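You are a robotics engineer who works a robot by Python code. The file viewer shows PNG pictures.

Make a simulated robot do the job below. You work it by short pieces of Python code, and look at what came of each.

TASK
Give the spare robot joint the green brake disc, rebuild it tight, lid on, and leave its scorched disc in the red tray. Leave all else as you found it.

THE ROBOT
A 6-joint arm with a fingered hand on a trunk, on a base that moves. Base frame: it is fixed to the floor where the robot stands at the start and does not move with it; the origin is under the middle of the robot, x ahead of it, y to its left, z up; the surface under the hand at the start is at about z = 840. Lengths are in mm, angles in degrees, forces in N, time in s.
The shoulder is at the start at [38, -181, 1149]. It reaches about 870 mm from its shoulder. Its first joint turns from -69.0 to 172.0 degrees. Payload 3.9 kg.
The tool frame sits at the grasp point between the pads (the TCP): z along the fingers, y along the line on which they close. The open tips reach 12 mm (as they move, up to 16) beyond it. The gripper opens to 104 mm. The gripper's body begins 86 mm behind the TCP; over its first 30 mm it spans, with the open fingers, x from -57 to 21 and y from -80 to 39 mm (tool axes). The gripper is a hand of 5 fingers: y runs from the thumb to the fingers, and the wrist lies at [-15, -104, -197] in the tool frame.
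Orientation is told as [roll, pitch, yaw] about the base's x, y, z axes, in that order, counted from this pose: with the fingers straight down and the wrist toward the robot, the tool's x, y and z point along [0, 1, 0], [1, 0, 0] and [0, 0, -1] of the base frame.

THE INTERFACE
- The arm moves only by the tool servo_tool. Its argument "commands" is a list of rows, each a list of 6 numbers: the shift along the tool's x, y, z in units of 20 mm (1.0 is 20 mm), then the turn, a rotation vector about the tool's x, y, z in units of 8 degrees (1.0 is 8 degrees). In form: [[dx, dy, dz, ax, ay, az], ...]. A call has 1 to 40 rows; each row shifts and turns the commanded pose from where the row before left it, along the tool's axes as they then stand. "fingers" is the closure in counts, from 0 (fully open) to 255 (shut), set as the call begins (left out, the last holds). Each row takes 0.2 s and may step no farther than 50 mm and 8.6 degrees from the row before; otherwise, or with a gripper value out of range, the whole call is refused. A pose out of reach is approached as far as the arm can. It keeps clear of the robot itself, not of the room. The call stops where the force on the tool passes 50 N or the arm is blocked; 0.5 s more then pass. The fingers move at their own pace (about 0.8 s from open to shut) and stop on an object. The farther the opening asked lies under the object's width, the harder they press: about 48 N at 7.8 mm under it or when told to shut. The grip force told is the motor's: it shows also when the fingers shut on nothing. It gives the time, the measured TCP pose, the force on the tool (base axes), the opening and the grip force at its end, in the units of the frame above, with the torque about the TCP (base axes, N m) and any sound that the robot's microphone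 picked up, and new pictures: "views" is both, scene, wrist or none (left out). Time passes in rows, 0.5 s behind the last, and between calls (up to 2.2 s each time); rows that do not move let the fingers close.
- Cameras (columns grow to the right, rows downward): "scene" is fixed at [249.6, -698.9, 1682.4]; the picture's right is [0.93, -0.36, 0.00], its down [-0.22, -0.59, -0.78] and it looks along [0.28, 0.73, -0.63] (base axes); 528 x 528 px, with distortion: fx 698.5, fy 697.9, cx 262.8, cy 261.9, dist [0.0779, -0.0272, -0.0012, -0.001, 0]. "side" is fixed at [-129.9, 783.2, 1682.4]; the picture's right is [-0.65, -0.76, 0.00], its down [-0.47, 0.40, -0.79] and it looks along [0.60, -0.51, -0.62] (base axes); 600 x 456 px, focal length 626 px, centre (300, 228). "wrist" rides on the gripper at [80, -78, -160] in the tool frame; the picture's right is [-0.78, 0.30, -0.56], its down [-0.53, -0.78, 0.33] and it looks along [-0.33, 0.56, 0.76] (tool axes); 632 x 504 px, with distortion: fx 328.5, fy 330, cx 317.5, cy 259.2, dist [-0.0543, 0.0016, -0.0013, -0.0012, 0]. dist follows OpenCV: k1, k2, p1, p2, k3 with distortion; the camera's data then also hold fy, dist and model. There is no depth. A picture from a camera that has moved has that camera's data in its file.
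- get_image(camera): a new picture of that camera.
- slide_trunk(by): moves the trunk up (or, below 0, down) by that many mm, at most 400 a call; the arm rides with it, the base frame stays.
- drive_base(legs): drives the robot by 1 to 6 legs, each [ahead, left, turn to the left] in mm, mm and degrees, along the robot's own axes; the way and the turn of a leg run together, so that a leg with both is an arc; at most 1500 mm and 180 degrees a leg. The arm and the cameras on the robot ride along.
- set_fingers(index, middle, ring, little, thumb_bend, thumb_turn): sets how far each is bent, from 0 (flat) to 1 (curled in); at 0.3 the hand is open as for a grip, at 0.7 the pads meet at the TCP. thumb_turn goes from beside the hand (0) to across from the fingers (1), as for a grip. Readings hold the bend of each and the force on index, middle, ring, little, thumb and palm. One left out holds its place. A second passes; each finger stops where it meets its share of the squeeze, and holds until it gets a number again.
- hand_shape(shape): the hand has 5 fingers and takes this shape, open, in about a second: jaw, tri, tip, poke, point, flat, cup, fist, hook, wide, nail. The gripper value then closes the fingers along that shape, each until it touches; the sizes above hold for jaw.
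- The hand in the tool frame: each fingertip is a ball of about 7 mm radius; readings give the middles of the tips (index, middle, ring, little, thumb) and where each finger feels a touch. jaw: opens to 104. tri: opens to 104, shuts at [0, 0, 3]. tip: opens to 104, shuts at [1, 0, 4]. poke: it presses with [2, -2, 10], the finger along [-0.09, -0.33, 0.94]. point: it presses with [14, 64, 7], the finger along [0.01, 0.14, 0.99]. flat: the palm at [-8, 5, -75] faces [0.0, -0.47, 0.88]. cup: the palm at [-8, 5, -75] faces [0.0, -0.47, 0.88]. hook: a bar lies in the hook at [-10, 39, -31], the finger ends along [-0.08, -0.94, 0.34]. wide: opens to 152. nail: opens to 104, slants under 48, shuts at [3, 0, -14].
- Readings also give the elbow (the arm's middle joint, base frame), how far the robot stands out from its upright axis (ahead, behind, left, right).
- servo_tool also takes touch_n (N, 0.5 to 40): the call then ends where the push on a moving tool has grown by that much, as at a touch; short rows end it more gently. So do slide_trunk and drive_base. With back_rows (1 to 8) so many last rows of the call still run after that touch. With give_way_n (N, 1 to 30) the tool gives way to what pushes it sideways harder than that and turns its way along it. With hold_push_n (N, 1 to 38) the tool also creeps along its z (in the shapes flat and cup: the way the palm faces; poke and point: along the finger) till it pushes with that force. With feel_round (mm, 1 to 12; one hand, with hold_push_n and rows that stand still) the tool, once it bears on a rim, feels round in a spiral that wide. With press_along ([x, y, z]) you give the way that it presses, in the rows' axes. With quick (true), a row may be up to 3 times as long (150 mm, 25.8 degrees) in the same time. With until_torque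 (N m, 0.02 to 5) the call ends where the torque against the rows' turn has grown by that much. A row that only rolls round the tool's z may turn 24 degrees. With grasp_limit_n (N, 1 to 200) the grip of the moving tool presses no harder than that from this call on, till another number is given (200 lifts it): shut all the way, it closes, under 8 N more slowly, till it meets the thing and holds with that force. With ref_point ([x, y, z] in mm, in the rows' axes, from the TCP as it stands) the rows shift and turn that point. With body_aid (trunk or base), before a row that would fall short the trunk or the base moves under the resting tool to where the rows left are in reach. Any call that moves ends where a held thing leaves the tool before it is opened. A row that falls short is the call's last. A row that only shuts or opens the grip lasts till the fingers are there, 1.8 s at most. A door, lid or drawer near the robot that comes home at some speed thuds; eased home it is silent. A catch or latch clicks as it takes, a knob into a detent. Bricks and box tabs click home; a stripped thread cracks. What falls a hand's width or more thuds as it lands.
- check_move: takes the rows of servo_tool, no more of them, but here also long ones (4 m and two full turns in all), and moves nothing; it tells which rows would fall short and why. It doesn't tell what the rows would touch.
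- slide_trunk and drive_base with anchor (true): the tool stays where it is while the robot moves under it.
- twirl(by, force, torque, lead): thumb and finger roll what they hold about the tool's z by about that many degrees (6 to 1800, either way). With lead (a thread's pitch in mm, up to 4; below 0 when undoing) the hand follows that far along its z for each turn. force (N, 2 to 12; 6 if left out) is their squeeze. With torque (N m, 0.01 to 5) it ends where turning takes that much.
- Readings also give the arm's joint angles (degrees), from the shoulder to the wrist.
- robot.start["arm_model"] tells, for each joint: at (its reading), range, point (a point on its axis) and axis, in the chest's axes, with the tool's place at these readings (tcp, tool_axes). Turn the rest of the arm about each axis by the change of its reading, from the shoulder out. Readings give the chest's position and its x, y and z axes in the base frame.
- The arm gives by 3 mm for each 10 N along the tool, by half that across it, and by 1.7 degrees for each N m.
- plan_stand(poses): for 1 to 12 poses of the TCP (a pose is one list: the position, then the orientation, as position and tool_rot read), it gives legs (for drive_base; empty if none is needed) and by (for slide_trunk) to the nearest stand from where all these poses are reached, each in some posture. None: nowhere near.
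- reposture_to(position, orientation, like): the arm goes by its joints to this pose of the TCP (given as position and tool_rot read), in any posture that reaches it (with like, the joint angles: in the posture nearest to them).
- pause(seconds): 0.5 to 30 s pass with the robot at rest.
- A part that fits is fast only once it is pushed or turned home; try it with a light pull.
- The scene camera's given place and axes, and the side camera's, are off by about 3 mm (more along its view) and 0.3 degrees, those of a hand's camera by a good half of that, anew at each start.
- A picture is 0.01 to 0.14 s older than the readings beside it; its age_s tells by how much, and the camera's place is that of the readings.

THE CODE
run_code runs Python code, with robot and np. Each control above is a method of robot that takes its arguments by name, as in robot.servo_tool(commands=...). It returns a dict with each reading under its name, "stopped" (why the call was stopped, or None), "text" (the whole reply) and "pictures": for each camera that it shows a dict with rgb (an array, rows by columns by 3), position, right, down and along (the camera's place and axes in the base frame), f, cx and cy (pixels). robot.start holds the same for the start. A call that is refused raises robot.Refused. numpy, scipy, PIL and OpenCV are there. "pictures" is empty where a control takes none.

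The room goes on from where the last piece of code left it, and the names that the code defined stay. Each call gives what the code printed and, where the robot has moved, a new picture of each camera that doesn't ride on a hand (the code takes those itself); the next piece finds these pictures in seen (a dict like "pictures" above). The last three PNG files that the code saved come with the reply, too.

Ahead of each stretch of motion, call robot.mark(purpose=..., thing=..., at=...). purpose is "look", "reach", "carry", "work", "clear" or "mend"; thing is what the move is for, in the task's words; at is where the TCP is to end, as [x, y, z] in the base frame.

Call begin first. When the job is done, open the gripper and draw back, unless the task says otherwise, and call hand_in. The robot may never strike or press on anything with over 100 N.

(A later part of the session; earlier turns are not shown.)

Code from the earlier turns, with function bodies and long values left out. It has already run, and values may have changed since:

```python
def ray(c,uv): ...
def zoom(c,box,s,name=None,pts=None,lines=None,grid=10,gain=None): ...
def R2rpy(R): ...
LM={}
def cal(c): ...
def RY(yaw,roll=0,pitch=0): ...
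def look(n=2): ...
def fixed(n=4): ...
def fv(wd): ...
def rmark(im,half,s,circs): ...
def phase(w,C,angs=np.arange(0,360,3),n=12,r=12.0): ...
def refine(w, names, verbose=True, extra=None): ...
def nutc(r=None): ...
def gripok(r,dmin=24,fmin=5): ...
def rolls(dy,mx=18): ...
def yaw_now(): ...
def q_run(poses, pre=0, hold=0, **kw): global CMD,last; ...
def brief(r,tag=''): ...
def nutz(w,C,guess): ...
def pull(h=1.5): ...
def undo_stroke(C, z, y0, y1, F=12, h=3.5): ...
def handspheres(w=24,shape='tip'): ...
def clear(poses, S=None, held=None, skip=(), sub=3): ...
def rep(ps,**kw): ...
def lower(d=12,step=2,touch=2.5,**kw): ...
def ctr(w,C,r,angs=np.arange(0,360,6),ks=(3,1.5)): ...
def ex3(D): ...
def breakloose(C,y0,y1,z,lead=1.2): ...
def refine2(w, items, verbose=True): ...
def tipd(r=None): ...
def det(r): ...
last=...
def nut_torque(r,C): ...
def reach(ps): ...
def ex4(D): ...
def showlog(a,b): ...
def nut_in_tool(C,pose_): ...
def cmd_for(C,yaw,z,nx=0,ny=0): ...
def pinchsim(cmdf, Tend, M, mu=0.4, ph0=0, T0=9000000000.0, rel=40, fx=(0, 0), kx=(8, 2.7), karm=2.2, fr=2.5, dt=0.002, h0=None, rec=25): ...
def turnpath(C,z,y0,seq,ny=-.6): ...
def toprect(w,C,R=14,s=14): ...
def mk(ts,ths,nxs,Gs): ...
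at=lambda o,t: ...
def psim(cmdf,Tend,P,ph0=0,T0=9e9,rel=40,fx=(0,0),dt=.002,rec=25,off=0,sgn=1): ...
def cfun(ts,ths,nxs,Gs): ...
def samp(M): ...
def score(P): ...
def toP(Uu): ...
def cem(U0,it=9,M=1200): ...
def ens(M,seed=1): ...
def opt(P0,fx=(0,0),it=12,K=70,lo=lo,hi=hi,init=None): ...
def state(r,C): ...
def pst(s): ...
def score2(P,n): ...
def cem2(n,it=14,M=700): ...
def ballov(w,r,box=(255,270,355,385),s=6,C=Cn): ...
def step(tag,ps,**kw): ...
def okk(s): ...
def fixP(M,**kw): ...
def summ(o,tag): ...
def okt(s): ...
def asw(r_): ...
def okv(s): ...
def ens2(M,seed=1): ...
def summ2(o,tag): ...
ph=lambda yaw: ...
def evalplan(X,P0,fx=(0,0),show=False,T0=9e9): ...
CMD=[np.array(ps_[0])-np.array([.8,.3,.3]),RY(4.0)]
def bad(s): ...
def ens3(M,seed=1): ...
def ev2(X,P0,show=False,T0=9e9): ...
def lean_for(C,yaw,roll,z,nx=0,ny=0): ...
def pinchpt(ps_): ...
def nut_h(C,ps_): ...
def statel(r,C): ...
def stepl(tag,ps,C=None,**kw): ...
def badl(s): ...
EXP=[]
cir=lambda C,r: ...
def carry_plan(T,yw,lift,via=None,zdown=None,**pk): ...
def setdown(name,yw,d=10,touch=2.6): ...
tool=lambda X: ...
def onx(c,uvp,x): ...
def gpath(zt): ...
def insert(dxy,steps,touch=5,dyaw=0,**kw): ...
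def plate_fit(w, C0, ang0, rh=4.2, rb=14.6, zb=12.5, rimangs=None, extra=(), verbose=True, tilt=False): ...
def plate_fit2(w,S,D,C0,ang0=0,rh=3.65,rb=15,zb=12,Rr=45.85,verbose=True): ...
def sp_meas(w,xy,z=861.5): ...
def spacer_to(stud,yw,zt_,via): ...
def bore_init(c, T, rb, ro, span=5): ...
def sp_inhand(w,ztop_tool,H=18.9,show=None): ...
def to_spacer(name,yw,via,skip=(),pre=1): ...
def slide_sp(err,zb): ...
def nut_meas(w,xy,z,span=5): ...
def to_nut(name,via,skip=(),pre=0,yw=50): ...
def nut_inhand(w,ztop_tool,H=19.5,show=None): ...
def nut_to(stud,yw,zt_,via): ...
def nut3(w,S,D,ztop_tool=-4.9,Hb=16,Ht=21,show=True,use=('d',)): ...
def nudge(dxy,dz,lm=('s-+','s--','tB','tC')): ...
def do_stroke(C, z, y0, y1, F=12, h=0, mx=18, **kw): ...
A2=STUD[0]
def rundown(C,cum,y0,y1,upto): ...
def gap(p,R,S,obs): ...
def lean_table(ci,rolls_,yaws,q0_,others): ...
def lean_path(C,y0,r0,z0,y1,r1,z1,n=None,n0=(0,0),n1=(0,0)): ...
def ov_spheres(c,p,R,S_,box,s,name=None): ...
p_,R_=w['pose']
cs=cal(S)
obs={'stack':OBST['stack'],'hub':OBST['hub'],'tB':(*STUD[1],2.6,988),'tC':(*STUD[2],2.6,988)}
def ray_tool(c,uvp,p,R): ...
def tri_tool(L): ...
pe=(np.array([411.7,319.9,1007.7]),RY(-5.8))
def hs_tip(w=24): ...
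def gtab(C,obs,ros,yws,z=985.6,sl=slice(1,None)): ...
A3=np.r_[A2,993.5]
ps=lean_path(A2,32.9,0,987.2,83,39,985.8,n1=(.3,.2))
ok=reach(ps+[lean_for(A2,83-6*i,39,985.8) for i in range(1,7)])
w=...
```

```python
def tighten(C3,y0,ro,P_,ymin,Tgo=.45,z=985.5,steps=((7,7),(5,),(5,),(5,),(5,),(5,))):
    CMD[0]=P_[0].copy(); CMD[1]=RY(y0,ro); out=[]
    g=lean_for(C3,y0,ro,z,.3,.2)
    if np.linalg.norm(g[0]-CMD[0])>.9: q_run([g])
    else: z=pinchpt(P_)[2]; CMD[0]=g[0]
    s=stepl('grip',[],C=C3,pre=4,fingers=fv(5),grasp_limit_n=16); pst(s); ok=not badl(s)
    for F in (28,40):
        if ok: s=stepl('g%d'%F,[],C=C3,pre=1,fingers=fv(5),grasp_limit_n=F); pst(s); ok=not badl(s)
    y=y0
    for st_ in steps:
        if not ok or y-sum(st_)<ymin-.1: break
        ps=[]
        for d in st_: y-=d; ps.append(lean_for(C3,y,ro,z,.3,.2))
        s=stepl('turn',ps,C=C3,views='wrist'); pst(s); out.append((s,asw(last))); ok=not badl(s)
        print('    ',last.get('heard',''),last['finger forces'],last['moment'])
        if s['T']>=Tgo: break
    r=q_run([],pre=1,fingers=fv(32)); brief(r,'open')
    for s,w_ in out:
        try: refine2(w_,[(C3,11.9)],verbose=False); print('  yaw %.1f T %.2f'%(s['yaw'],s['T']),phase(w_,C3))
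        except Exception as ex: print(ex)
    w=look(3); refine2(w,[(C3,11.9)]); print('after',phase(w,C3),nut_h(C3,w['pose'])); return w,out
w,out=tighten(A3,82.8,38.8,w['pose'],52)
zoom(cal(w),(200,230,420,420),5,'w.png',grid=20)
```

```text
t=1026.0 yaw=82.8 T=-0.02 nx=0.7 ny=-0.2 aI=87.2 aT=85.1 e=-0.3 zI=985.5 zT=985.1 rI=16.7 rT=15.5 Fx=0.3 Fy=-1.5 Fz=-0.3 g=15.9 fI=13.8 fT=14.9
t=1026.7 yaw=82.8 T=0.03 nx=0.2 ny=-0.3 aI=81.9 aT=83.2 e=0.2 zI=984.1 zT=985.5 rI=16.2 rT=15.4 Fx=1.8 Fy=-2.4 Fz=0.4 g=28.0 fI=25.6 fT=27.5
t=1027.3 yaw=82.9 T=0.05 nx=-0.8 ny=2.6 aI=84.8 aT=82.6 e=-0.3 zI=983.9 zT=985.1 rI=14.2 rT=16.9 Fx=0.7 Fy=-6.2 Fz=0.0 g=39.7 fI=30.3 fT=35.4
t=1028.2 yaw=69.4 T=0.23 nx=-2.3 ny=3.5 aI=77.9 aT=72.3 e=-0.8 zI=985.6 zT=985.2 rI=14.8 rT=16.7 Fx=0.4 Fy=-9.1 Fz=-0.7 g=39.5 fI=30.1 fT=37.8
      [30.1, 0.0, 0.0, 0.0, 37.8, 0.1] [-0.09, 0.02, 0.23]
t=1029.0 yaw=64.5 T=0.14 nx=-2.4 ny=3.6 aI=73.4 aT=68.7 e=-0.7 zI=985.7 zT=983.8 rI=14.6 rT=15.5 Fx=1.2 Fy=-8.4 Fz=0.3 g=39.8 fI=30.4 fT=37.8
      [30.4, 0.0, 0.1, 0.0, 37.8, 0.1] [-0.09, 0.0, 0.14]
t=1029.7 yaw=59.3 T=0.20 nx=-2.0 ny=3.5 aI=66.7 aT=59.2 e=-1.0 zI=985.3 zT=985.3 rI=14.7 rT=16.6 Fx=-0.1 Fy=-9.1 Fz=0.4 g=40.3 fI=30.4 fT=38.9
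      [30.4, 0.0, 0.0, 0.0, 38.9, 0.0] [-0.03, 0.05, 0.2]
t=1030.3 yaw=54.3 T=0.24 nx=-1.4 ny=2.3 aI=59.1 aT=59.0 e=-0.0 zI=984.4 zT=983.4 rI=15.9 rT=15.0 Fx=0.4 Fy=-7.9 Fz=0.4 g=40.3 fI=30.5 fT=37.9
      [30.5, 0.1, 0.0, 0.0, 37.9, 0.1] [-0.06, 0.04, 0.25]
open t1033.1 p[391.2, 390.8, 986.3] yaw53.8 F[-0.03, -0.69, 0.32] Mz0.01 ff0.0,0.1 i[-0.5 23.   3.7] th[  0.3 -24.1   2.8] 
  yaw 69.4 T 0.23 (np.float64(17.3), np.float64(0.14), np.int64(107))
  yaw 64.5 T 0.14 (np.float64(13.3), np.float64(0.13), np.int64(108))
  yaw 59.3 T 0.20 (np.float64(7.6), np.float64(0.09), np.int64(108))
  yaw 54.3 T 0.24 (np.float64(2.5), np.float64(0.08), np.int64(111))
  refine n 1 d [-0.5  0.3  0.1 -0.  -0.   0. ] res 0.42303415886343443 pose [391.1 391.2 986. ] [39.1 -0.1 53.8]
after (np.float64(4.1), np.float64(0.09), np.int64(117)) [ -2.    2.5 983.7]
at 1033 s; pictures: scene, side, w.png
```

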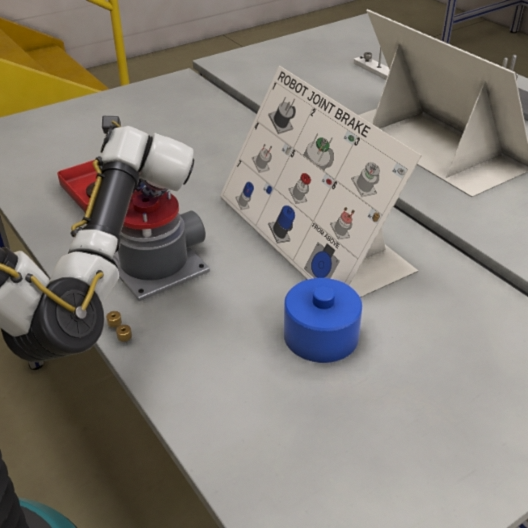

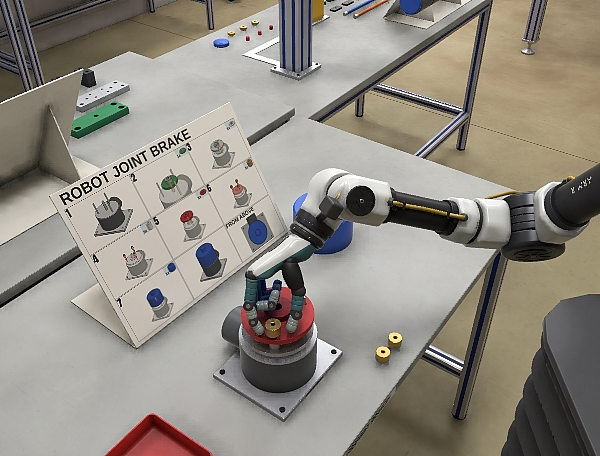

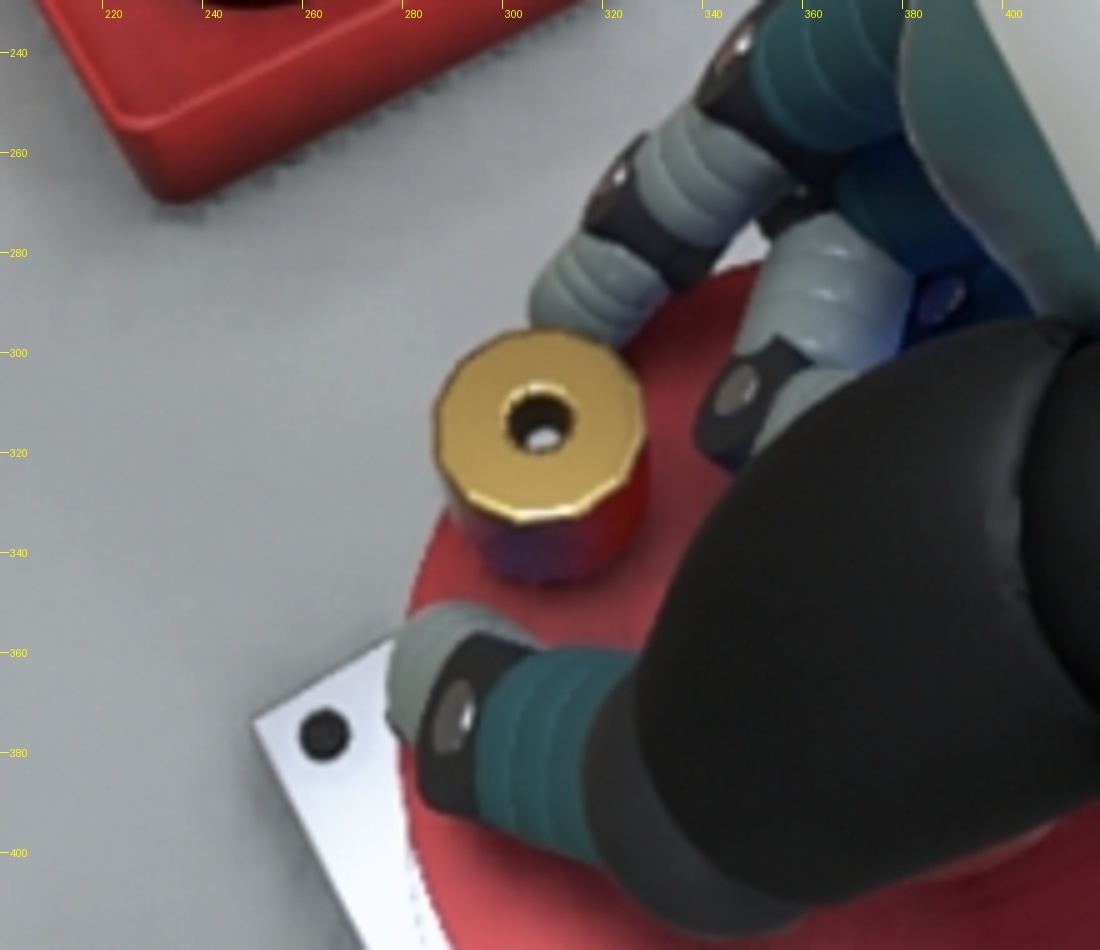

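```python
def swing_back(C3,w,y1,ro,z=985.8):
    P_=w['pose']; y0=R2rpy(P_[1])[2]; r0=R2rpy(P_[1])[0]; nh=nut_h(C3,P_); CMD[0]=P_[0].copy(); CMD[1]=RY(y0,r0)
    ps=lean_path(C3,y0,r0,nh[2],y1,ro,z,n0=nh[:2],n1=(.3,.2)); r=q_run(ps,hold=2,fingers=fv(32)); brief(r,'back')
    w=look(3); refine2(w,[(C3,11.9)]); print(nut_h(C3,w['pose']),phase(w,C3)); return w
w=swing_back(A3,w,93,39)
if np.linalg.norm(nut_h(A3,w['pose'])-[.3,.2,985.6])<3 and np.linalg.norm(last['ft_force'])<3:
    w,out=tighten(A3,93,39,w['pose'],52,Tgo=.44,steps=((7,7),(7,),(5,),(5,),(5,),(5,)))
zoom(cal(w),(200,230,420,420),5,'w.png',grid=20)
```

```text
back t1035.2 p[398.7, 395.3, 988.2] yaw93.2 F[-0.88, -0.24, 1.34] Mz-0.05 ff0.0,0.0 i[ 1.3 23.3  4. ] th[  1.2 -24.4   2.6] 
  refine n 1 d [-0.6 -0.1  0.1  0.  -0.  -0. ] res 0.4473461350614473 pose [397.8 395.2 988.3] [39.2  0.2 93.2]
[  3.2  -1.4 985.9] (np.float64(4.3), np.float64(0.12), np.int64(116))
at 1035 s; pictures: scene, side, w.png
```

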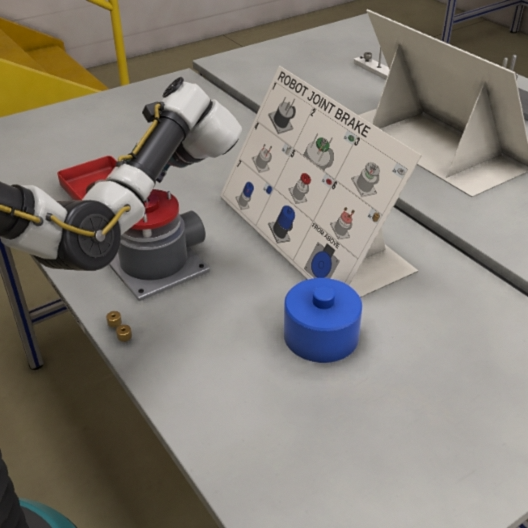

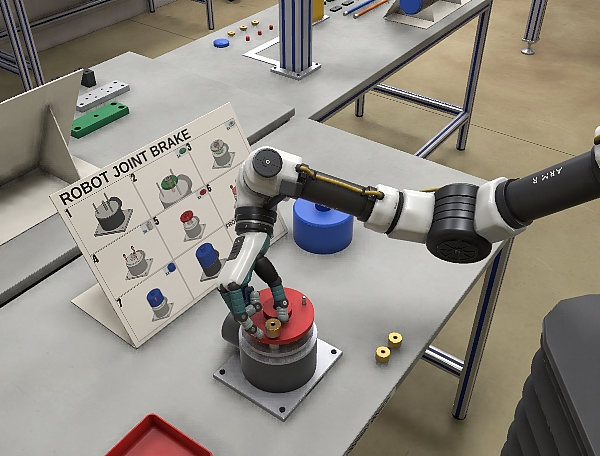

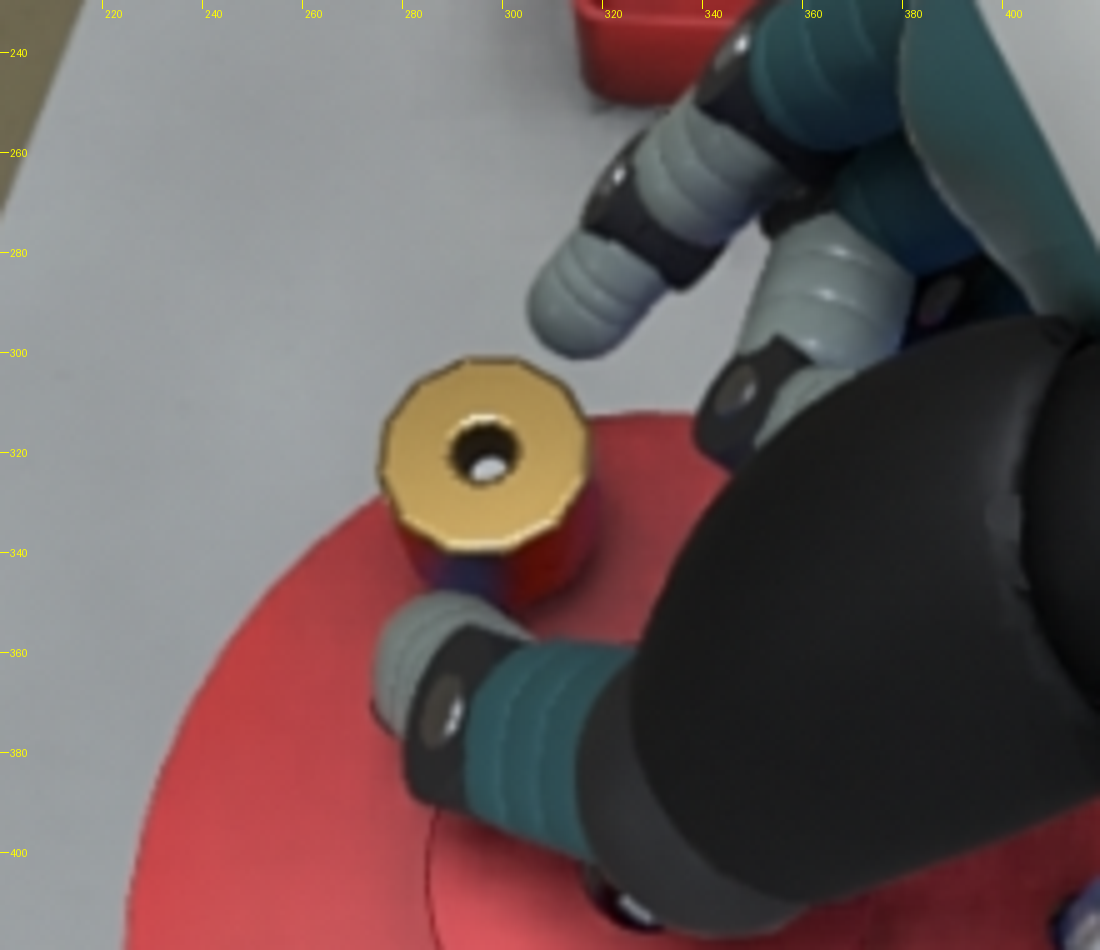

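```python
w,out=tighten(A3,93.2,39.2,w['pose'],52,Tgo=.44,z=985.8,steps=((7,7),(7,),(5,),(5,),(5,),(5,)))
zoom(cal(w),(200,230,420,420),5,'w.png',grid=20)
```

```text
t=1037.8 yaw=93.1 T=-0.02 nx=1.9 ny=-0.2 aI=88.1 aT=101.8 e=1.9 zI=985.4 zT=987.2 rI=16.9 rT=16.5 Fx=-2.7 Fy=-0.7 Fz=0.4 g=10.5 fI=9.0 fT=9.4
t=1038.6 yaw=93.0 T=-0.02 nx=3.6 ny=0.6 aI=84.8 aT=108.3 e=3.3 zI=984.8 zT=985.3 rI=15.6 rT=17.1 Fx=-4.5 Fy=-1.0 Fz=-0.4 g=28.0 fI=23.8 fT=24.6
t=1039.2 yaw=93.1 T=-0.06 nx=5.0 ny=3.1 aI=68.6 aT=117.7 e=6.9 zI=985.4 zT=986.1 rI=14.5 rT=16.3 Fx=-5.6 Fy=-4.2 Fz=0.6 g=40.5 fI=28.8 fT=35.8
open t1040.9 p[397.1, 392.5, 988.9] yaw93.0 F[2.29, -0.72, 0.79] Mz-0.02 ff0.0,0.1 i[ 0.4 23.4  4.4] th[  0.8 -23.2   2.4] 
  refine n 1 d [-0.6  0.2  0.2 -0.  -0.  -0. ] res 0.35530464262235134 pose [397.  392.1 989.1] [39.   0.3 93. ]
after (np.float64(5.2), np.float64(0.13), np.int64(112)) [  2.3   1.6 986.8]
at 1041 s; pictures: scene, side, w.png
```

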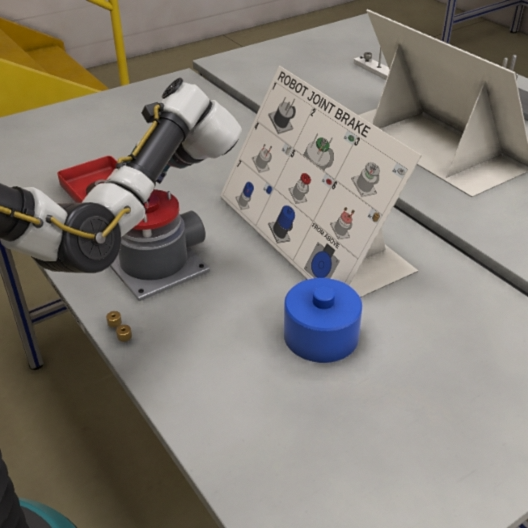

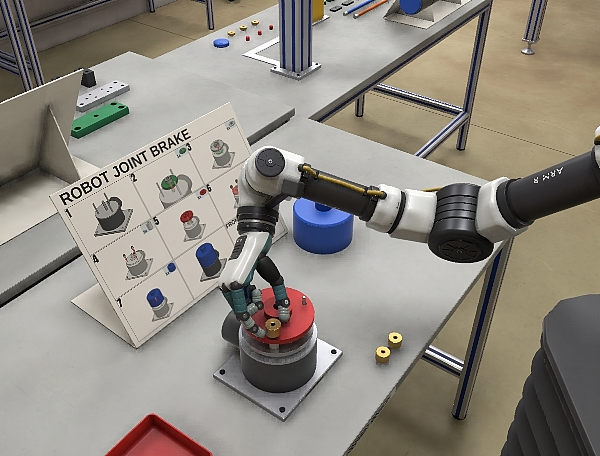

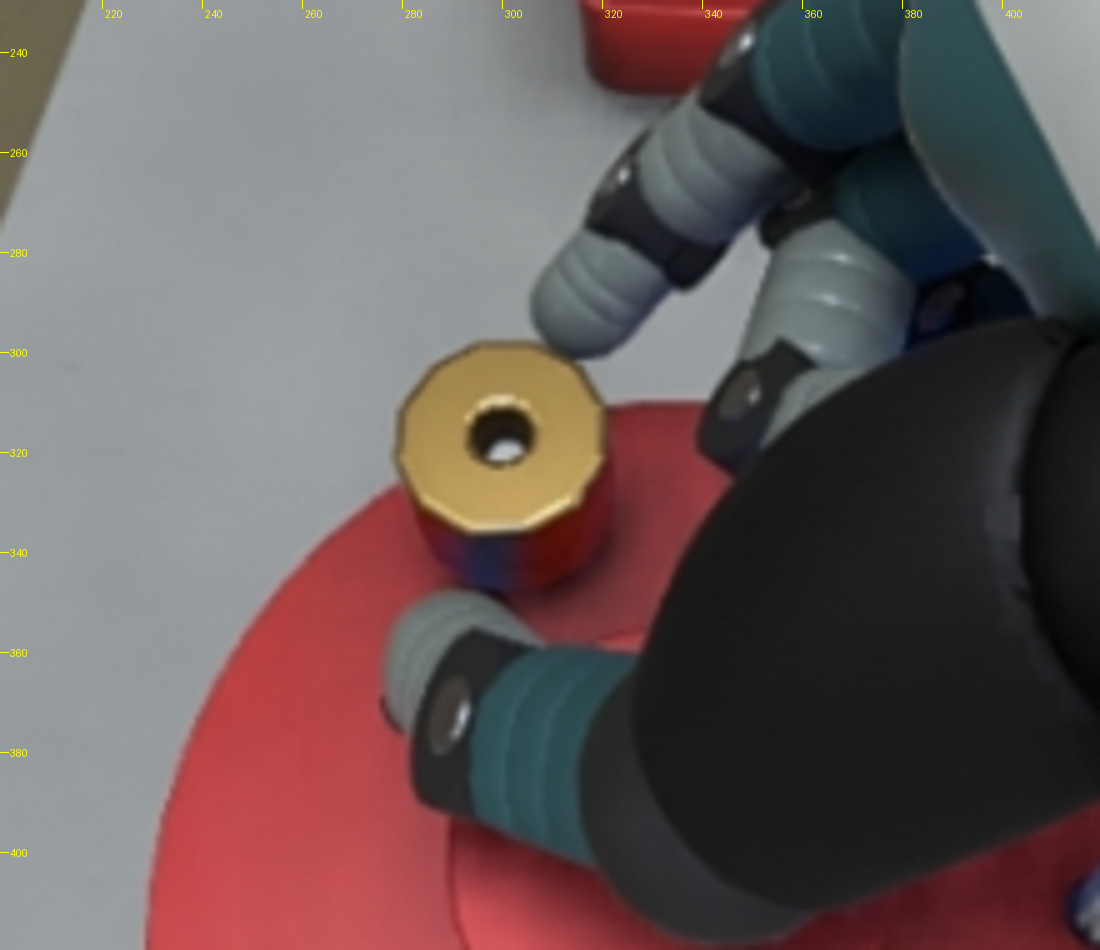

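```python
def centre(C3,w,tgt=(-.3,.3,985.7),tol=(.8,1.3,1.3),nmax=3):
    for i in range(nmax):
        P_=w['pose']; nh=nut_h(C3,P_); e=nh-np.array(tgt)
        if np.all(np.abs(e)<tol): break
        yw=R2rpy(P_[1])[2]; d=RY(yw)@np.array([e[0],e[1],0]); d[2]=-e[2]
        r=q_run([(CMD[0]+d,CMD[1])],hold=1); w=look(3); refine2(w,[(C3,11.9)],verbose=False); print('  centred',nut_h(C3,w['pose']))
    return w,np.all(np.abs(nut_h(C3,w['pose'])-np.array(tgt))<np.array(tol)+.3)
def tighten(C3,w,ymin,Tgo=.44,steps=((7,7),(7,),(5,),(5,),(5,),(5,)),bias=(0,0)):
    P_=w['pose']; ro,_,y0=R2rpy(P_[1]); nh=nut_h(C3,P_); out=[]; z=nh[2]
    CMD[0],CMD[1]=lean_for(C3,y0,ro,z,nh[0],nh[1])
    s=stepl('grip',[],C=C3,pre=4,fingers=fv(5),grasp_limit_n=16); pst(s); ok=not badl(s)
    for F in (28,40):
        if ok: s=stepl('g%d'%F,[],C=C3,pre=1,fingers=fv(5),grasp_limit_n=F); pst(s); ok=not badl(s)
    y=y0
    for st_ in steps:
        if not ok or y-sum(st_)<ymin-.1: break
        ps=[]
        for d in st_: y-=d; ps.append(lean_for(C3,y,ro,z,nh[0]+bias[0],nh[1]+bias[1]))
        s=stepl('turn',ps,C=C3,views='wrist'); pst(s); out.append((s,asw(last))); ok=not badl(s)
        print('    ',last.get('heard',''),last['finger forces'],last['moment'])
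        if s['T']>=Tgo: break
    r=q_run([],pre=1,fingers=fv(32)); brief(r,'open')
    for s,w_ in out:
        try: refine2(w_,[(C3,11.9)],verbose=False); print('  yaw %.1f T %.2f'%(s['yaw'],s['T']),phase(w_,C3))
        except Exception as ex: print(ex)
    w=look(3); refine2(w,[(C3,11.9)]); print('after',phase(w,C3),nut_h(C3,w['pose'])); return w,out
w,ok=centre(A3,w)
if ok: w,out=tighten(A3,w,52,bias=(.8,-.8))
zoom(cal(w),(200,230,420,420),5,'w.png',grid=20)
```

```text
centred [ -2.7  -1.9 985.6]
  centred [ -1.1   1.2 986. ]
t=1044.6 yaw=92.9 T=-0.01 nx=-0.3 ny=-0.2 aI=94.9 aT=90.5 e=-0.6 zI=984.8 zT=985.0 rI=17.8 rT=16.6 Fx=-0.2 Fy=2.9 Fz=0.3 g=15.7 fI=16.9 fT=14.2
t=1045.2 yaw=92.9 T=-0.01 nx=-0.4 ny=0.1 aI=93.5 aT=93.7 e=0.0 zI=984.4 zT=984.5 rI=17.0 rT=17.1 Fx=-0.4 Fy=2.4 Fz=0.1 g=28.4 fI=27.7 fT=25.4
t=1045.8 yaw=92.8 T=-0.07 nx=0.8 ny=2.8 aI=92.3 aT=100.9 e=1.2 zI=985.2 zT=988.0 rI=16.7 rT=16.7 Fx=-0.8 Fy=-2.8 Fz=-1.4 g=40.2 fI=28.6 fT=30.7
t=1046.7 yaw=78.7 T=-0.06 nx=8.4 ny=1.1 aI=44.1 aT=159.8 e=16.2 zI=987.7 zT=988.1 rI=14.0 rT=17.4 Fx=-12.3 Fy=-1.5 Fz=3.4 g=40.2 fI=25.0 fT=28.6
      [25.0, 0.0, 0.0, 0.1, 28.6, 0.1] [-0.09, -0.07, -0.06]
open t1050.0 p[403.3, 390.4, 989.9] yaw79.1 F[0.54, 1.05, -0.26] Mz0.02 ff0.0,0.0 i[ 0.1 22.4  4.1] th[  1.2 -24.    3.4] 
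  yaw 78.7 T -0.06 (np.float64(3.3), np.float64(0.11), np.int64(104))
  refine n 1 d [-0.7 -0.1  0.1  0.  -0.   0. ] res 0.48706076688615346 pose [401.9 389.9 990. ] [39.  -0.  79.1]
after (np.float64(16.2), np.float64(0.14), np.int64(119)) [  7.8   1.7 987.6]
at 1050 s; pictures: scene, side, w.png
```

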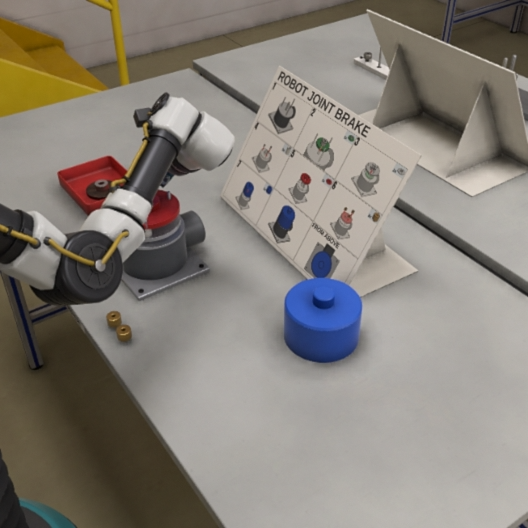

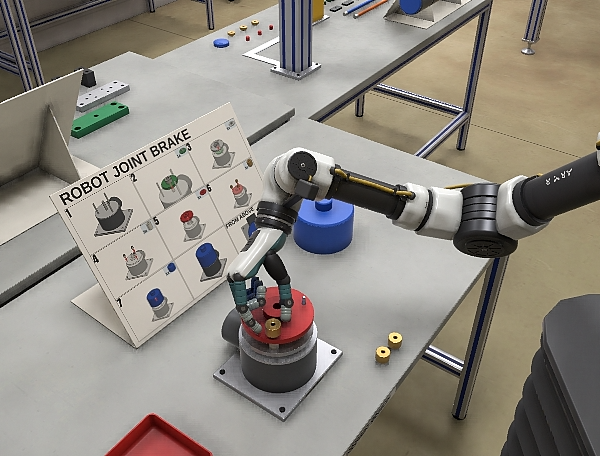

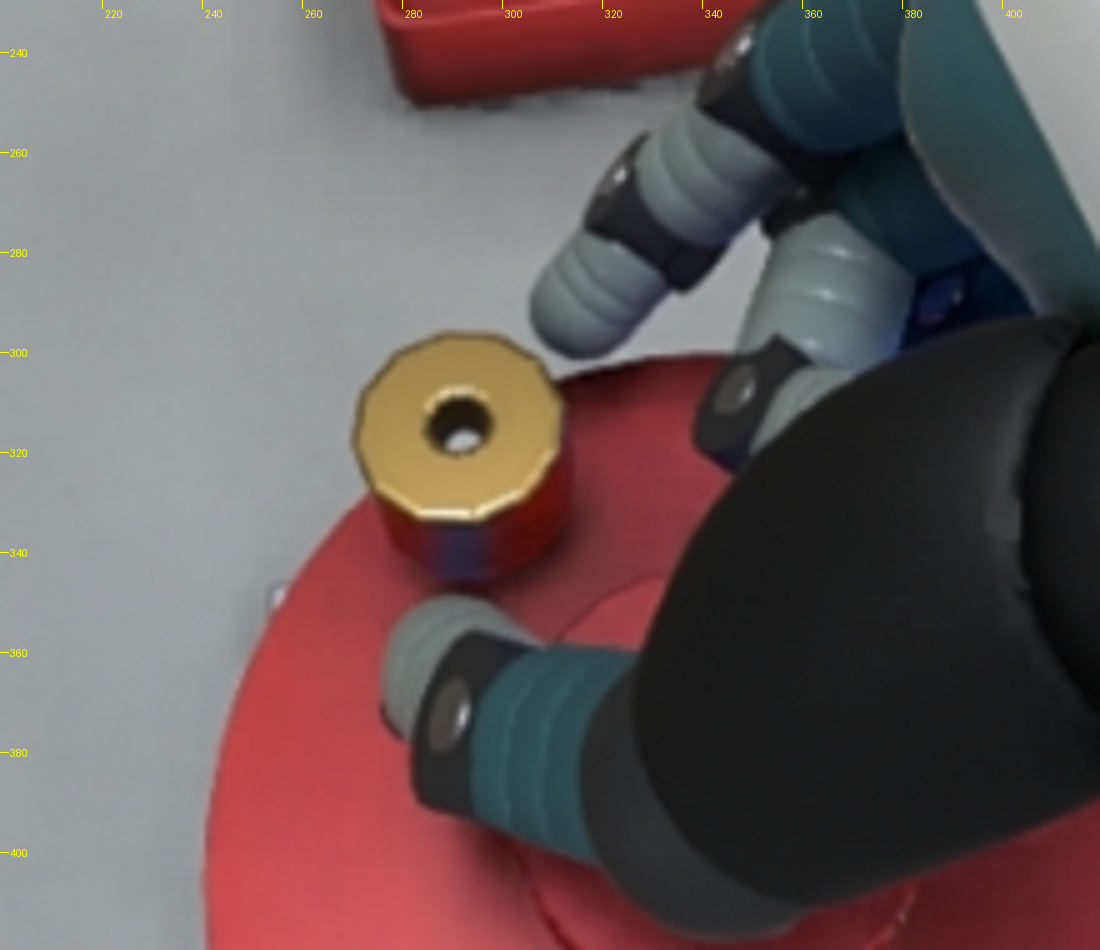

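```python
def tighten(C3,w,ymin,Tgo=.44,steps=((6,6),(7,),(6,),(5,),(5,),(5,)),bias=(0,0),ramp=(25,32)):
    P_=w['pose']; ro,_,y0=R2rpy(P_[1]); nh=nut_h(C3,P_); out=[]; z=nh[2]
    CMD[0],CMD[1]=lean_for(C3,y0,ro,z,nh[0],nh[1]); bad=lambda s: badl(s) or s['e']>3.5
    s=stepl('grip',[],C=C3,pre=4,fingers=fv(5),grasp_limit_n=16); pst(s); ok=not bad(s)
    for F in ramp:
        if ok: s=stepl('g%d'%F,[],C=C3,pre=1,fingers=fv(5),grasp_limit_n=F); pst(s); ok=not bad(s)
    y=y0
    for st_ in steps:
        if not ok or y-sum(st_)<ymin-.1: break
        ps=[]
        for d in st_: y-=d; ps.append(lean_for(C3,y,ro,z,nh[0]+bias[0],nh[1]+bias[1]))
        s=stepl('turn',ps,C=C3,views='wrist'); pst(s); out.append((s,asw(last))); ok=not bad(s)
        print('    ',last.get('heard',''),last['finger forces'],last['moment'])
        if s['T']>=Tgo: break
    r=q_run([],pre=1,fingers=fv(32)); brief(r,'open')
    for s,w_ in out:
        try: refine2(w_,[(C3,11.9)],verbose=False); print('  yaw %.1f T %.2f'%(s['yaw'],s['T']),phase(w_,C3))
        except Exception as ex: print(ex)
    w=look(3); refine2(w,[(C3,11.9)]); print('after',phase(w,C3),nut_h(C3,w['pose'])); return w,out
P_=w['pose']; CMD[0]=P_[0].copy(); CMD[1]=RY(79.1,39); nh=nut_h(A3,P_)
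robot.mark(purpose='mend',thing='first brass nut: grip it anew after the slip',at=[float(x) for x in lean_for(A3,76.2,38,986,-1.8,.3)[0]])
ps=lean_path(A3,79.1,39,nh[2],76.2,38,986,n=2,n0=nh[:2],n1=(-1.8,.3)); r=q_run(ps,hold=1); brief(r,'in')
w=look(3); refine2(w,[(A3,11.9)]); print(nut_h(A3,w['pose']))
w,ok=centre(A3,w,tgt=(-1.8,.3,986),tol=(1.1,1.5,1.3),nmax=2)
robot.mark(purpose='work',thing='first brass nut: turn it tight',at=[float(x) for x in lean_for(A3,42,38,986,-1.8,.3)[0]])
if ok: w,out=tighten(A3,w,36)
zoom(cal(w),(200,230,420,420),5,'w.png',grid=20)
```

```text
in t1050.9 p[386.8, 396.1, 987.0] yaw76.1 F[1.1, 0.0, 0.8] Mz0.01 ff0.1,0.0 i[ 0.1 22.4  4.1] th[  0.  -24.4   2.1] 
  refine n 1 d [-0.9  0.1  0.1 -0.  -0.  -0. ] res 0.5208559606809818 pose [385.6 396.1 986.4] [37.8  0.2 76.1]
[ -9.4  -0.9 984. ]
  centred [ -2.4   0.2 985.7]
t=1053.3 yaw=76.1 T=0.01 nx=-1.5 ny=-0.3 aI=79.9 aT=75.6 e=-0.6 zI=985.6 zT=986.0 rI=16.6 rT=16.1 Fx=0.5 Fy=0.4 Fz=0.3 g=15.6 fI=13.3 fT=13.4
t=1054.0 yaw=76.1 T=0.05 nx=-1.3 ny=-0.3 aI=81.5 aT=71.5 e=-1.4 zI=983.9 zT=985.3 rI=14.6 rT=15.6 Fx=0.4 Fy=0.2 Fz=-0.2 g=24.9 fI=22.2 fT=22.2
t=1054.7 yaw=76.1 T=0.05 nx=-1.4 ny=-0.1 aI=84.8 aT=74.7 e=-1.4 zI=985.0 zT=986.4 rI=15.0 rT=15.5 Fx=0.3 Fy=-1.7 Fz=0.5 g=32.2 fI=27.3 fT=28.3
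t=1055.6 yaw=64.5 T=0.20 nx=-1.7 ny=1.5 aI=77.3 aT=67.5 e=-1.4 zI=986.1 zT=986.6 rI=15.2 rT=16.0 Fx=2.9 Fy=-1.8 Fz=0.0 g=31.8 fI=29.9 fT=30.7
      [29.9, 0.0, 0.0, 0.1, 30.7, 0.0] [-0.09, 0.04, 0.21]
t=1056.6 yaw=57.3 T=0.21 nx=-1.4 ny=1.5 aI=69.2 aT=61.2 e=-1.1 zI=985.8 zT=986.5 rI=15.2 rT=16.0 Fx=3.3 Fy=-3.0 Fz=-0.5 g=32.1 fI=30.5 fT=32.1
      [30.5, 0.0, 0.0, 0.0, 32.1, 0.0] [-0.01, 0.01, 0.22]
t=1057.2 yaw=51.3 T=0.09 nx=-1.0 ny=1.2 aI=61.5 aT=51.6 e=-1.4 zI=984.5 zT=986.2 rI=15.4 rT=16.7 Fx=3.1 Fy=-1.6 Fz=-0.1 g=31.8 fI=29.8 fT=29.9
      [29.8, 0.1, 0.0, 0.1, 29.9, 0.0] [0.07, -0.04, 0.1]
t=1057.8 yaw=46.3 T=0.18 nx=-1.1 ny=1.3 aI=56.6 aT=46.5 e=-1.4 zI=984.6 zT=986.1 rI=15.4 rT=16.8 Fx=1.9 Fy=0.5 Fz=-0.5 g=32.2 fI=30.6 fT=30.5
      [30.6, 0.0, 0.0, 0.1, 30.5, 0.0] [0.05, -0.07, 0.18]
t=1058.4 yaw=41.5 T=0.26 nx=-1.1 ny=1.3 aI=52.0 aT=43.2 e=-1.2 zI=984.7 zT=985.8 rI=15.3 rT=16.2 Fx=3.0 Fy=-0.3 Fz=0.1 g=31.6 fI=31.0 fT=31.2
      [31.0, 0.1, 0.1, 0.0, 31.2, 0.1] [0.0, 0.03, 0.26]
t=1059.0 yaw=36.6 T=0.28 nx=-0.9 ny=1.1 aI=46.4 aT=36.2 e=-1.4 zI=984.7 zT=987.0 rI=15.5 rT=17.0 Fx=2.4 Fy=-0.2 Fz=0.3 g=31.9 fI=31.0 fT=31.1
      [31.0, 0.1, 0.0, 0.0, 31.1, 0.1] [0.05, -0.03, 0.28]
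open t1061.1 p[393.9, 392.7, 988.4] yaw36.2 F[-0.44, 0.31, -0.41] Mz-0.04 ff0.0,0.0 i[-0.2 23.   4. ] th[ -0.4 -23.9   2.6] 
  yaw 64.5 T 0.20 (np.float64(16.2), np.float64(0.15), np.int64(119))
  yaw 57.3 T 0.21 (np.float64(7.8), np.float64(0.17), np.int64(114))
  yaw 51.3 T 0.09 (np.float64(29.4), np.float64(0.11), np.int64(112))
  yaw 46.3 T 0.18 (np.float64(25.1), np.float64(0.12), np.int64(113))
  yaw 41.5 T 0.26 (np.float64(19.6), np.float64(0.12), np.int64(110))
  yaw 36.6 T 0.28 (np.float64(15.7), np.float64(0.17), np.int64(114))
  refine n 1 d [-1.   0.3 -0.  -0.  -0.   0. ] res 0.5952204218023586 pose [392.8 393.1 988. ] [38.   0.2 36.2]
after (np.float64(18.5), np.float64(0.11), np.int64(120)) [ -1.7  -0.2 985.6]
at 1061 s; pictures: scene, side, w.png
```

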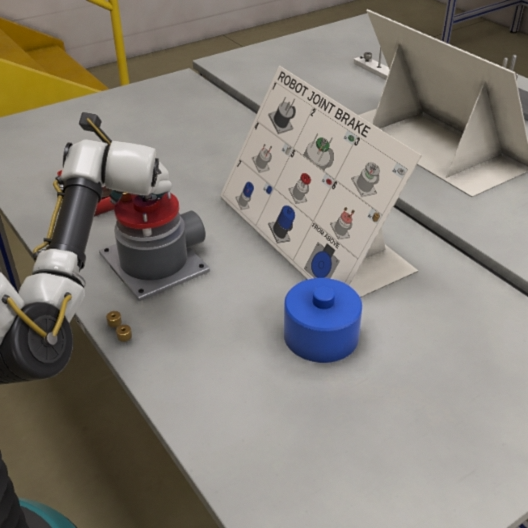

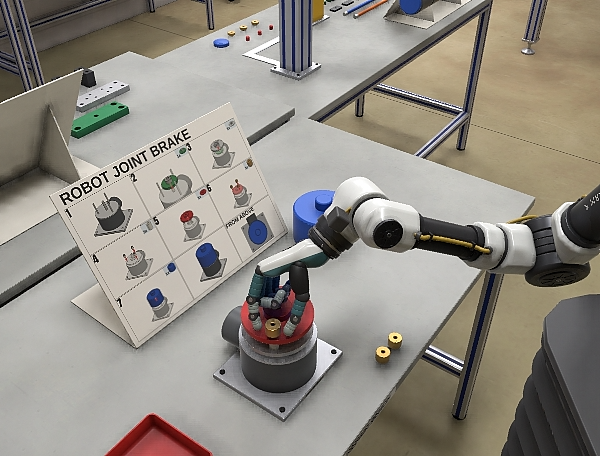

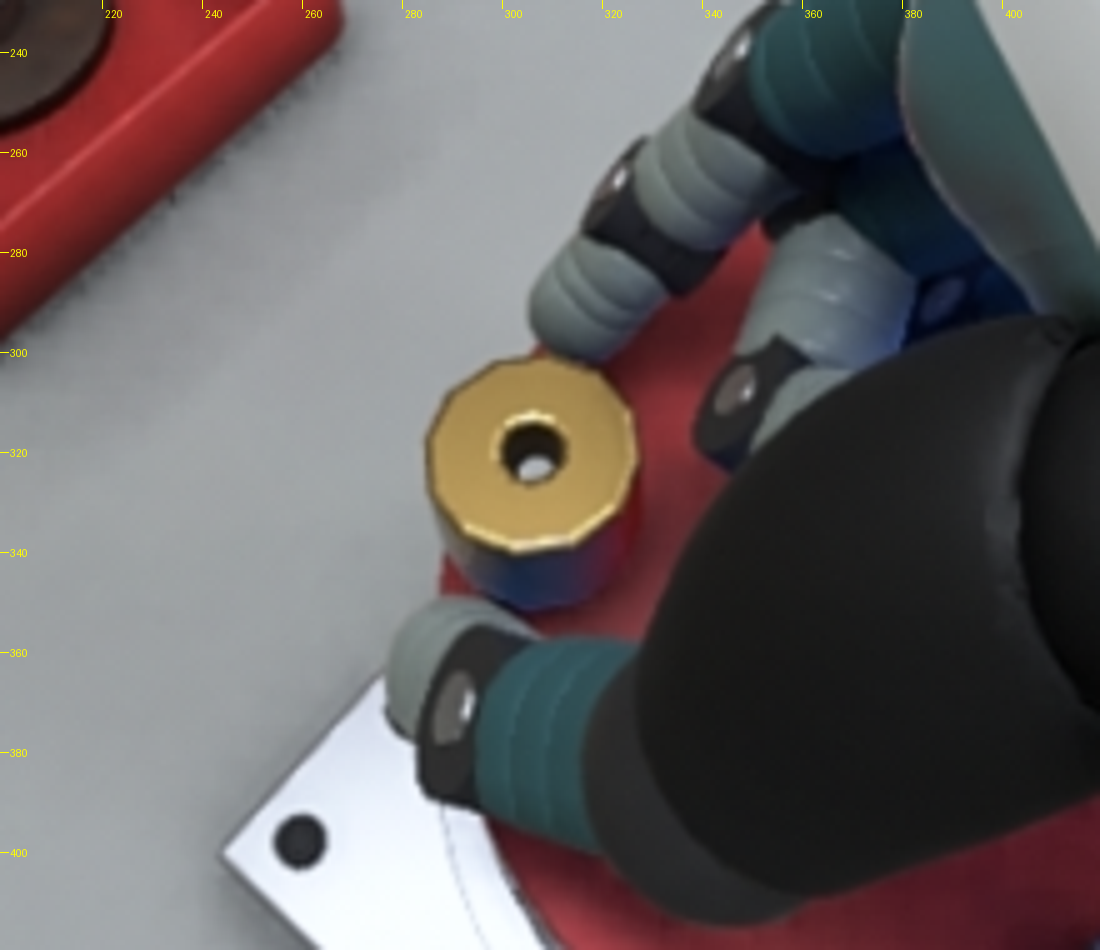

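```python
def swing_back(C3,y1,ro=None,tgt=(-1.8,.3,986)):
    r0,_,y0=R2rpy(CMD[1]); nh=nut_h(C3,CMD); ro=r0 if ro is None else ro
    ps=lean_path(C3,y0,r0,nh[2],y1,ro,tgt[2],n0=nh[:2],n1=tgt[:2]); r=q_run(ps,hold=1,fingers=fv(32)); brief(r,'back')
    w=look(3); refine2(w,[(C3,11.9)]); print(nut_h(C3,w['pose']),phase(w,C3)); return w
w=swing_back(A3,77.5)
w,ok=centre(A3,w,tgt=(-1.8,.3,986),tol=(1.1,1.6,1.4),nmax=2)
if ok: w,out=tighten(A3,w,36,Tgo=.42,steps=((7,7),(7,),(5,),(5,),(5,),(5,)))
zoom(cal(w),(200,230,420,420),5,'w.png',grid=20)
```

```text
back t1063.6 p[394.3, 391.7, 987.8] yaw77.5 F[0.9, 0.9, -0.3] Mz0.05 ff0.1,0.0 i[-0.2 23.   4. ] th[ -0.4 -23.9   2.6] 
  refine n 1 d [-0.7  0.5  0.3 -0.  -0.   0. ] res 0.41843501907513725 pose [393.6 392.3 989.1] [37.6 -0.  77.5]
[ -0.7   0.8 986.6] (np.float64(17.3), np.float64(0.09), np.int64(114))
t=1065.1 yaw=77.4 T=-0.01 nx=-0.3 ny=1.8 aI=84.7 aT=78.0 e=-0.9 zI=986.0 zT=985.8 rI=15.1 rT=16.9 Fx=2.3 Fy=1.2 Fz=0.4 g=15.5 fI=14.5 fT=14.5
t=1065.8 yaw=77.5 T=0.01 nx=-2.0 ny=0.6 aI=86.9 aT=72.0 e=-2.1 zI=986.3 zT=986.4 rI=15.0 rT=15.8 Fx=3.6 Fy=-0.7 Fz=-0.8 g=24.9 fI=23.2 fT=23.0
t=1066.4 yaw=77.6 T=-0.01 nx=-1.9 ny=0.8 aI=86.6 aT=67.8 e=-2.6 zI=984.8 zT=987.1 rI=14.8 rT=15.3 Fx=5.4 Fy=-1.5 Fz=0.1 g=31.9 fI=27.4 fT=28.6
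t=1067.3 yaw=63.8 T=0.11 nx=-5.6 ny=1.1 aI=86.7 aT=47.1 e=-5.5 zI=986.4 zT=987.0 rI=15.5 rT=14.6 Fx=8.0 Fy=1.2 Fz=0.6 g=31.8 fI=29.1 fT=26.5
      [29.1, 0.0, 0.0, 0.1, 26.5, 0.0] [-0.02, 0.05, 0.12]
t=1067.8 yaw=57.2 T=0.20 nx=-5.8 ny=2.7 aI=83.2 aT=48.4 e=-4.9 zI=985.4 zT=985.1 rI=14.1 rT=15.8 Fx=9.7 Fy=-1.6 Fz=-0.2 g=31.6 fI=30.4 fT=27.9
      [30.4, 0.0, 0.0, 0.1, 27.9, 0.0] [-0.05, 0.07, 0.22]
t=1068.3 yaw=51.9 T=0.27 nx=-6.3 ny=2.5 aI=81.6 aT=43.3 e=-5.4 zI=985.4 zT=984.6 rI=15.9 rT=15.7 Fx=10.6 Fy=-1.3 Fz=-0.1 g=31.9 fI=31.3 fT=28.3
      [31.3, 0.0, 0.0, 0.0, 28.3, 0.1] [-0.13, 0.12, 0.29]
t=1068.9 yaw=47.3 T=0.29 nx=-6.2 ny=2.5 aI=76.8 aT=31.8 e=-6.3 zI=985.1 zT=984.8 rI=15.8 rT=16.2 Fx=11.3 Fy=-1.2 Fz=-0.2 g=31.4 fI=32.6 fT=28.4
      [32.6, 0.0, 0.0, 0.0, 28.4, 0.0] [-0.08, 0.06, 0.31]
open t1072.2 p[386.0, 394.4, 987.5] yaw48.0 F[-1.57, 4.78, 0.63] Mz0.01 ff0.0,0.0 i[ 0.1 23.5  5. ] th[ -0.6 -24.6   3.8] 
  yaw 63.8 T 0.11 (np.float64(13.2), np.float64(0.08), np.int64(99))
  yaw 57.2 T 0.20 (np.float64(11.0), np.float64(0.1), np.int64(102))
  yaw 51.9 T 0.27 (np.float64(11.3), np.float64(0.16), np.int64(101))
  yaw 47.3 T 0.29 (np.float64(7.0), np.float64(0.17), np.int64(101))
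  refine n 1 d [-0.7  1.   0.2 -0.  -0.   0. ] res 0.6864372630988264 pose [385.1 395.6 987.5] [38.8  0.7 48. ]
after (np.float64(10.1), np.float64(0.16), np.int64(110)) [ -9.1   3.2 985.1]
at 1072 s; pictures: scene, side, w.png
```

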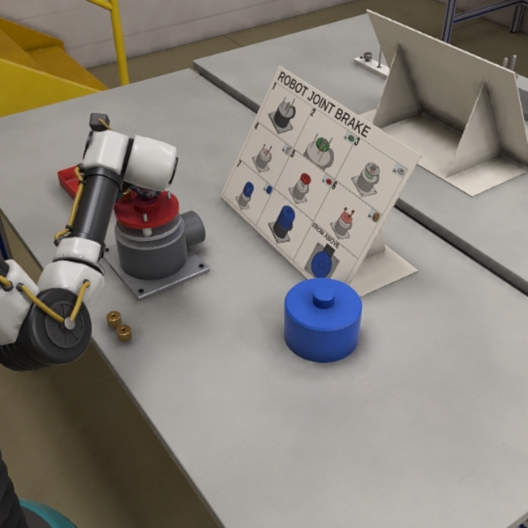

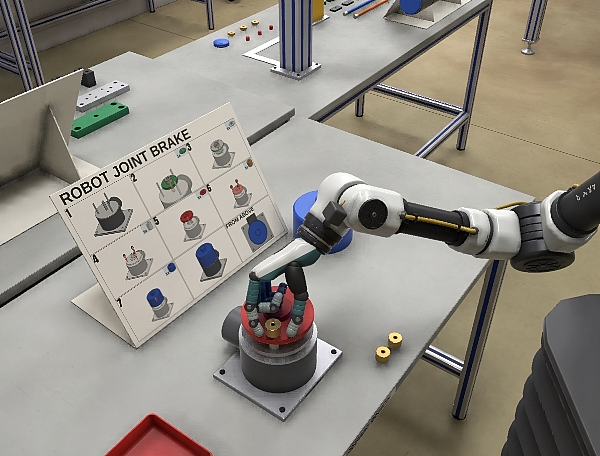

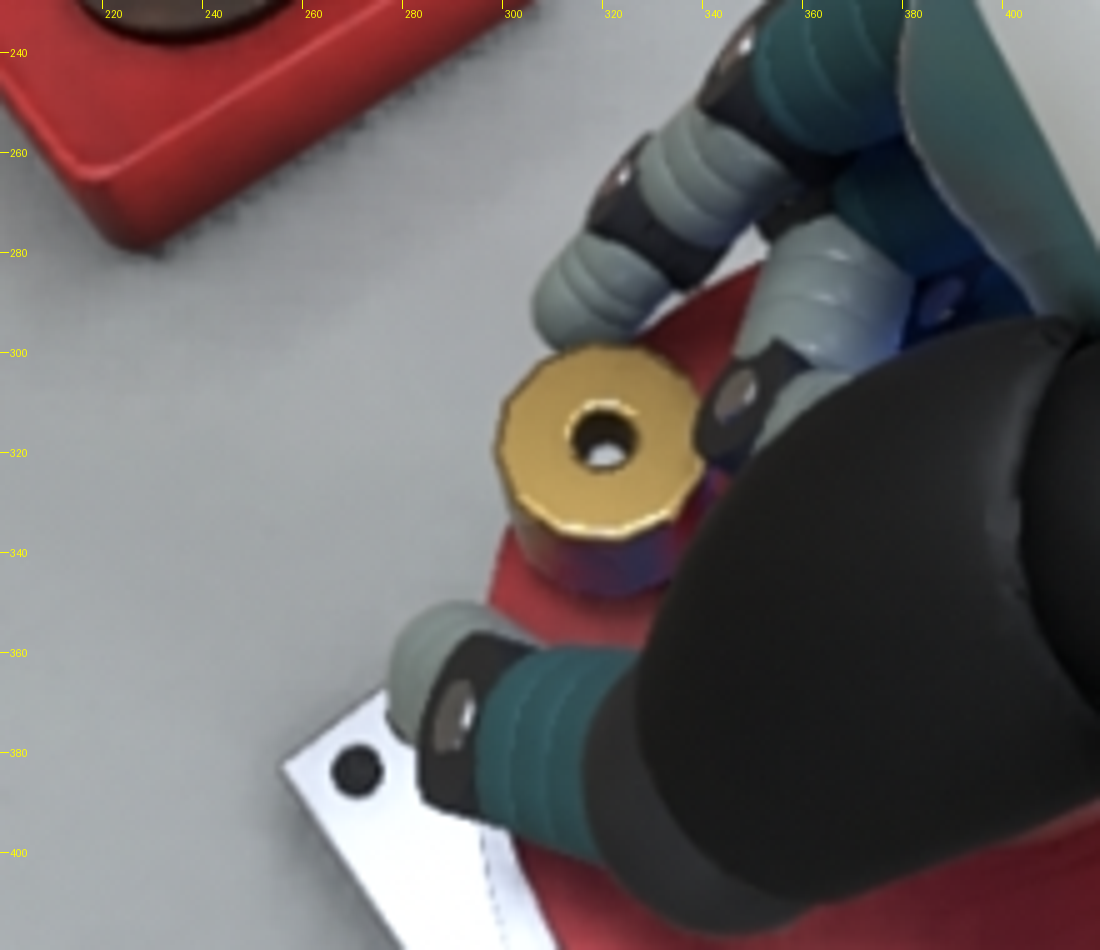

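```python
print(last['ft_force'])
def tighten2(C3,w,swing,F=32,Tmax=.55):
    P_=w['pose']; ro,_,y0=R2rpy(CMD[1]); nh=nut_h(C3,CMD); ph0=phase(w,C3)[0]
    s=stepl('grip',[],C=C3,pre=3,fingers=fv(5),grasp_limit_n=19); pst(s); w_=None
    if not badl(s) and -2.6<s['e']<1.6:
        n=int(np.ceil(swing/8.3)); ps=[lean_for(C3,y0-swing*(i+1)/n,ro,nh[2],nh[0],nh[1]) for i in range(n)]
        s=stepl('turn',ps,C=C3,pre=1,fingers=fv(5),grasp_limit_n=F,views='wrist'); pst(s); w_=asw(last); print('    ',last.get('heard',''),last['finger forces'],last['moment'])
        r=q_run([lean_for(C3,y0-swing+4,ro,nh[2],nh[0],nh[1])],hold=1,fingers=fv(32)) if not last['stopped'] else q_run([],pre=1,fingers=fv(32))
    else: r=q_run([],pre=1,fingers=fv(32))
    brief(r,'open')
    if w_: refine2(w_,[(C3,11.9)],verbose=False); print('  at peak',phase(w_,C3))
    w=look(3); refine2(w,[(C3,11.9)]); print('before',ph0,'after',phase(w,C3),nut_h(C3,w['pose'])); return w,s
w=swing_back(A3,70,39,tgt=(-1.2,.3,986.3))
w,ok=centre(A3,w,tgt=(-1.3,.2,986.2),tol=(.9,1.3,1.4),nmax=2)
if ok: w,s=tighten2(A3,w,33)
zoom(cal(w),(200,230,420,420),5,'w.png',grid=20)
```

```text
[-0.3, -0.8, -0.6]
back t1074.3 p[393.2, 394.0, 989.3] yaw69.9 F[0.3, 0.5, 0.3] Mz-0.01 ff0.0,0.0 i[ 0.1 23.5  5. ] th[ -0.6 -24.6   3.8] 
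  refine n 1 d [-1.4 -0.2 -0.   0.  -0.  -0. ] res 0.6597945218823043 pose [392.  393.8 988.8] [39.1  0.2 69.9]
[ -2.7  -0.2 986.5] (np.float64(13.0), np.float64(0.13), np.int64(115))
  centred [ -0.5   0.8 985.5]
t=1076.7 yaw=69.7 T=-0.13 nx=0.6 ny=1.0 aI=97.0 aT=72.7 e=-3.4 zI=990.4 zT=985.3 rI=15.2 rT=17.0 Fx=2.0 Fy=-2.2 Fz=-0.3 g=18.6 fI=14.6 fT=16.2
open t1077.9 p[394.4, 392.1, 988.4] yaw69.9 F[-0.78, -0.17, -1.4] Mz0.0 ff0.0,0.0 i[ 6.1 20.4  4.7] th[ -0.4 -23.2   2.5] 
  refine n 1 d [-0.4  0.2  0.1 -0.  -0.  -0. ] res 0.3347226181132815 pose [394.3 392.6 988.2] [39.2  0.2 69.9]
before 12.0 after (np.float64(15.9), np.float64(0.08), np.int64(116)) [ -0.1   0.1 985.9]
at 1078 s; pictures: scene, side, w.png
```

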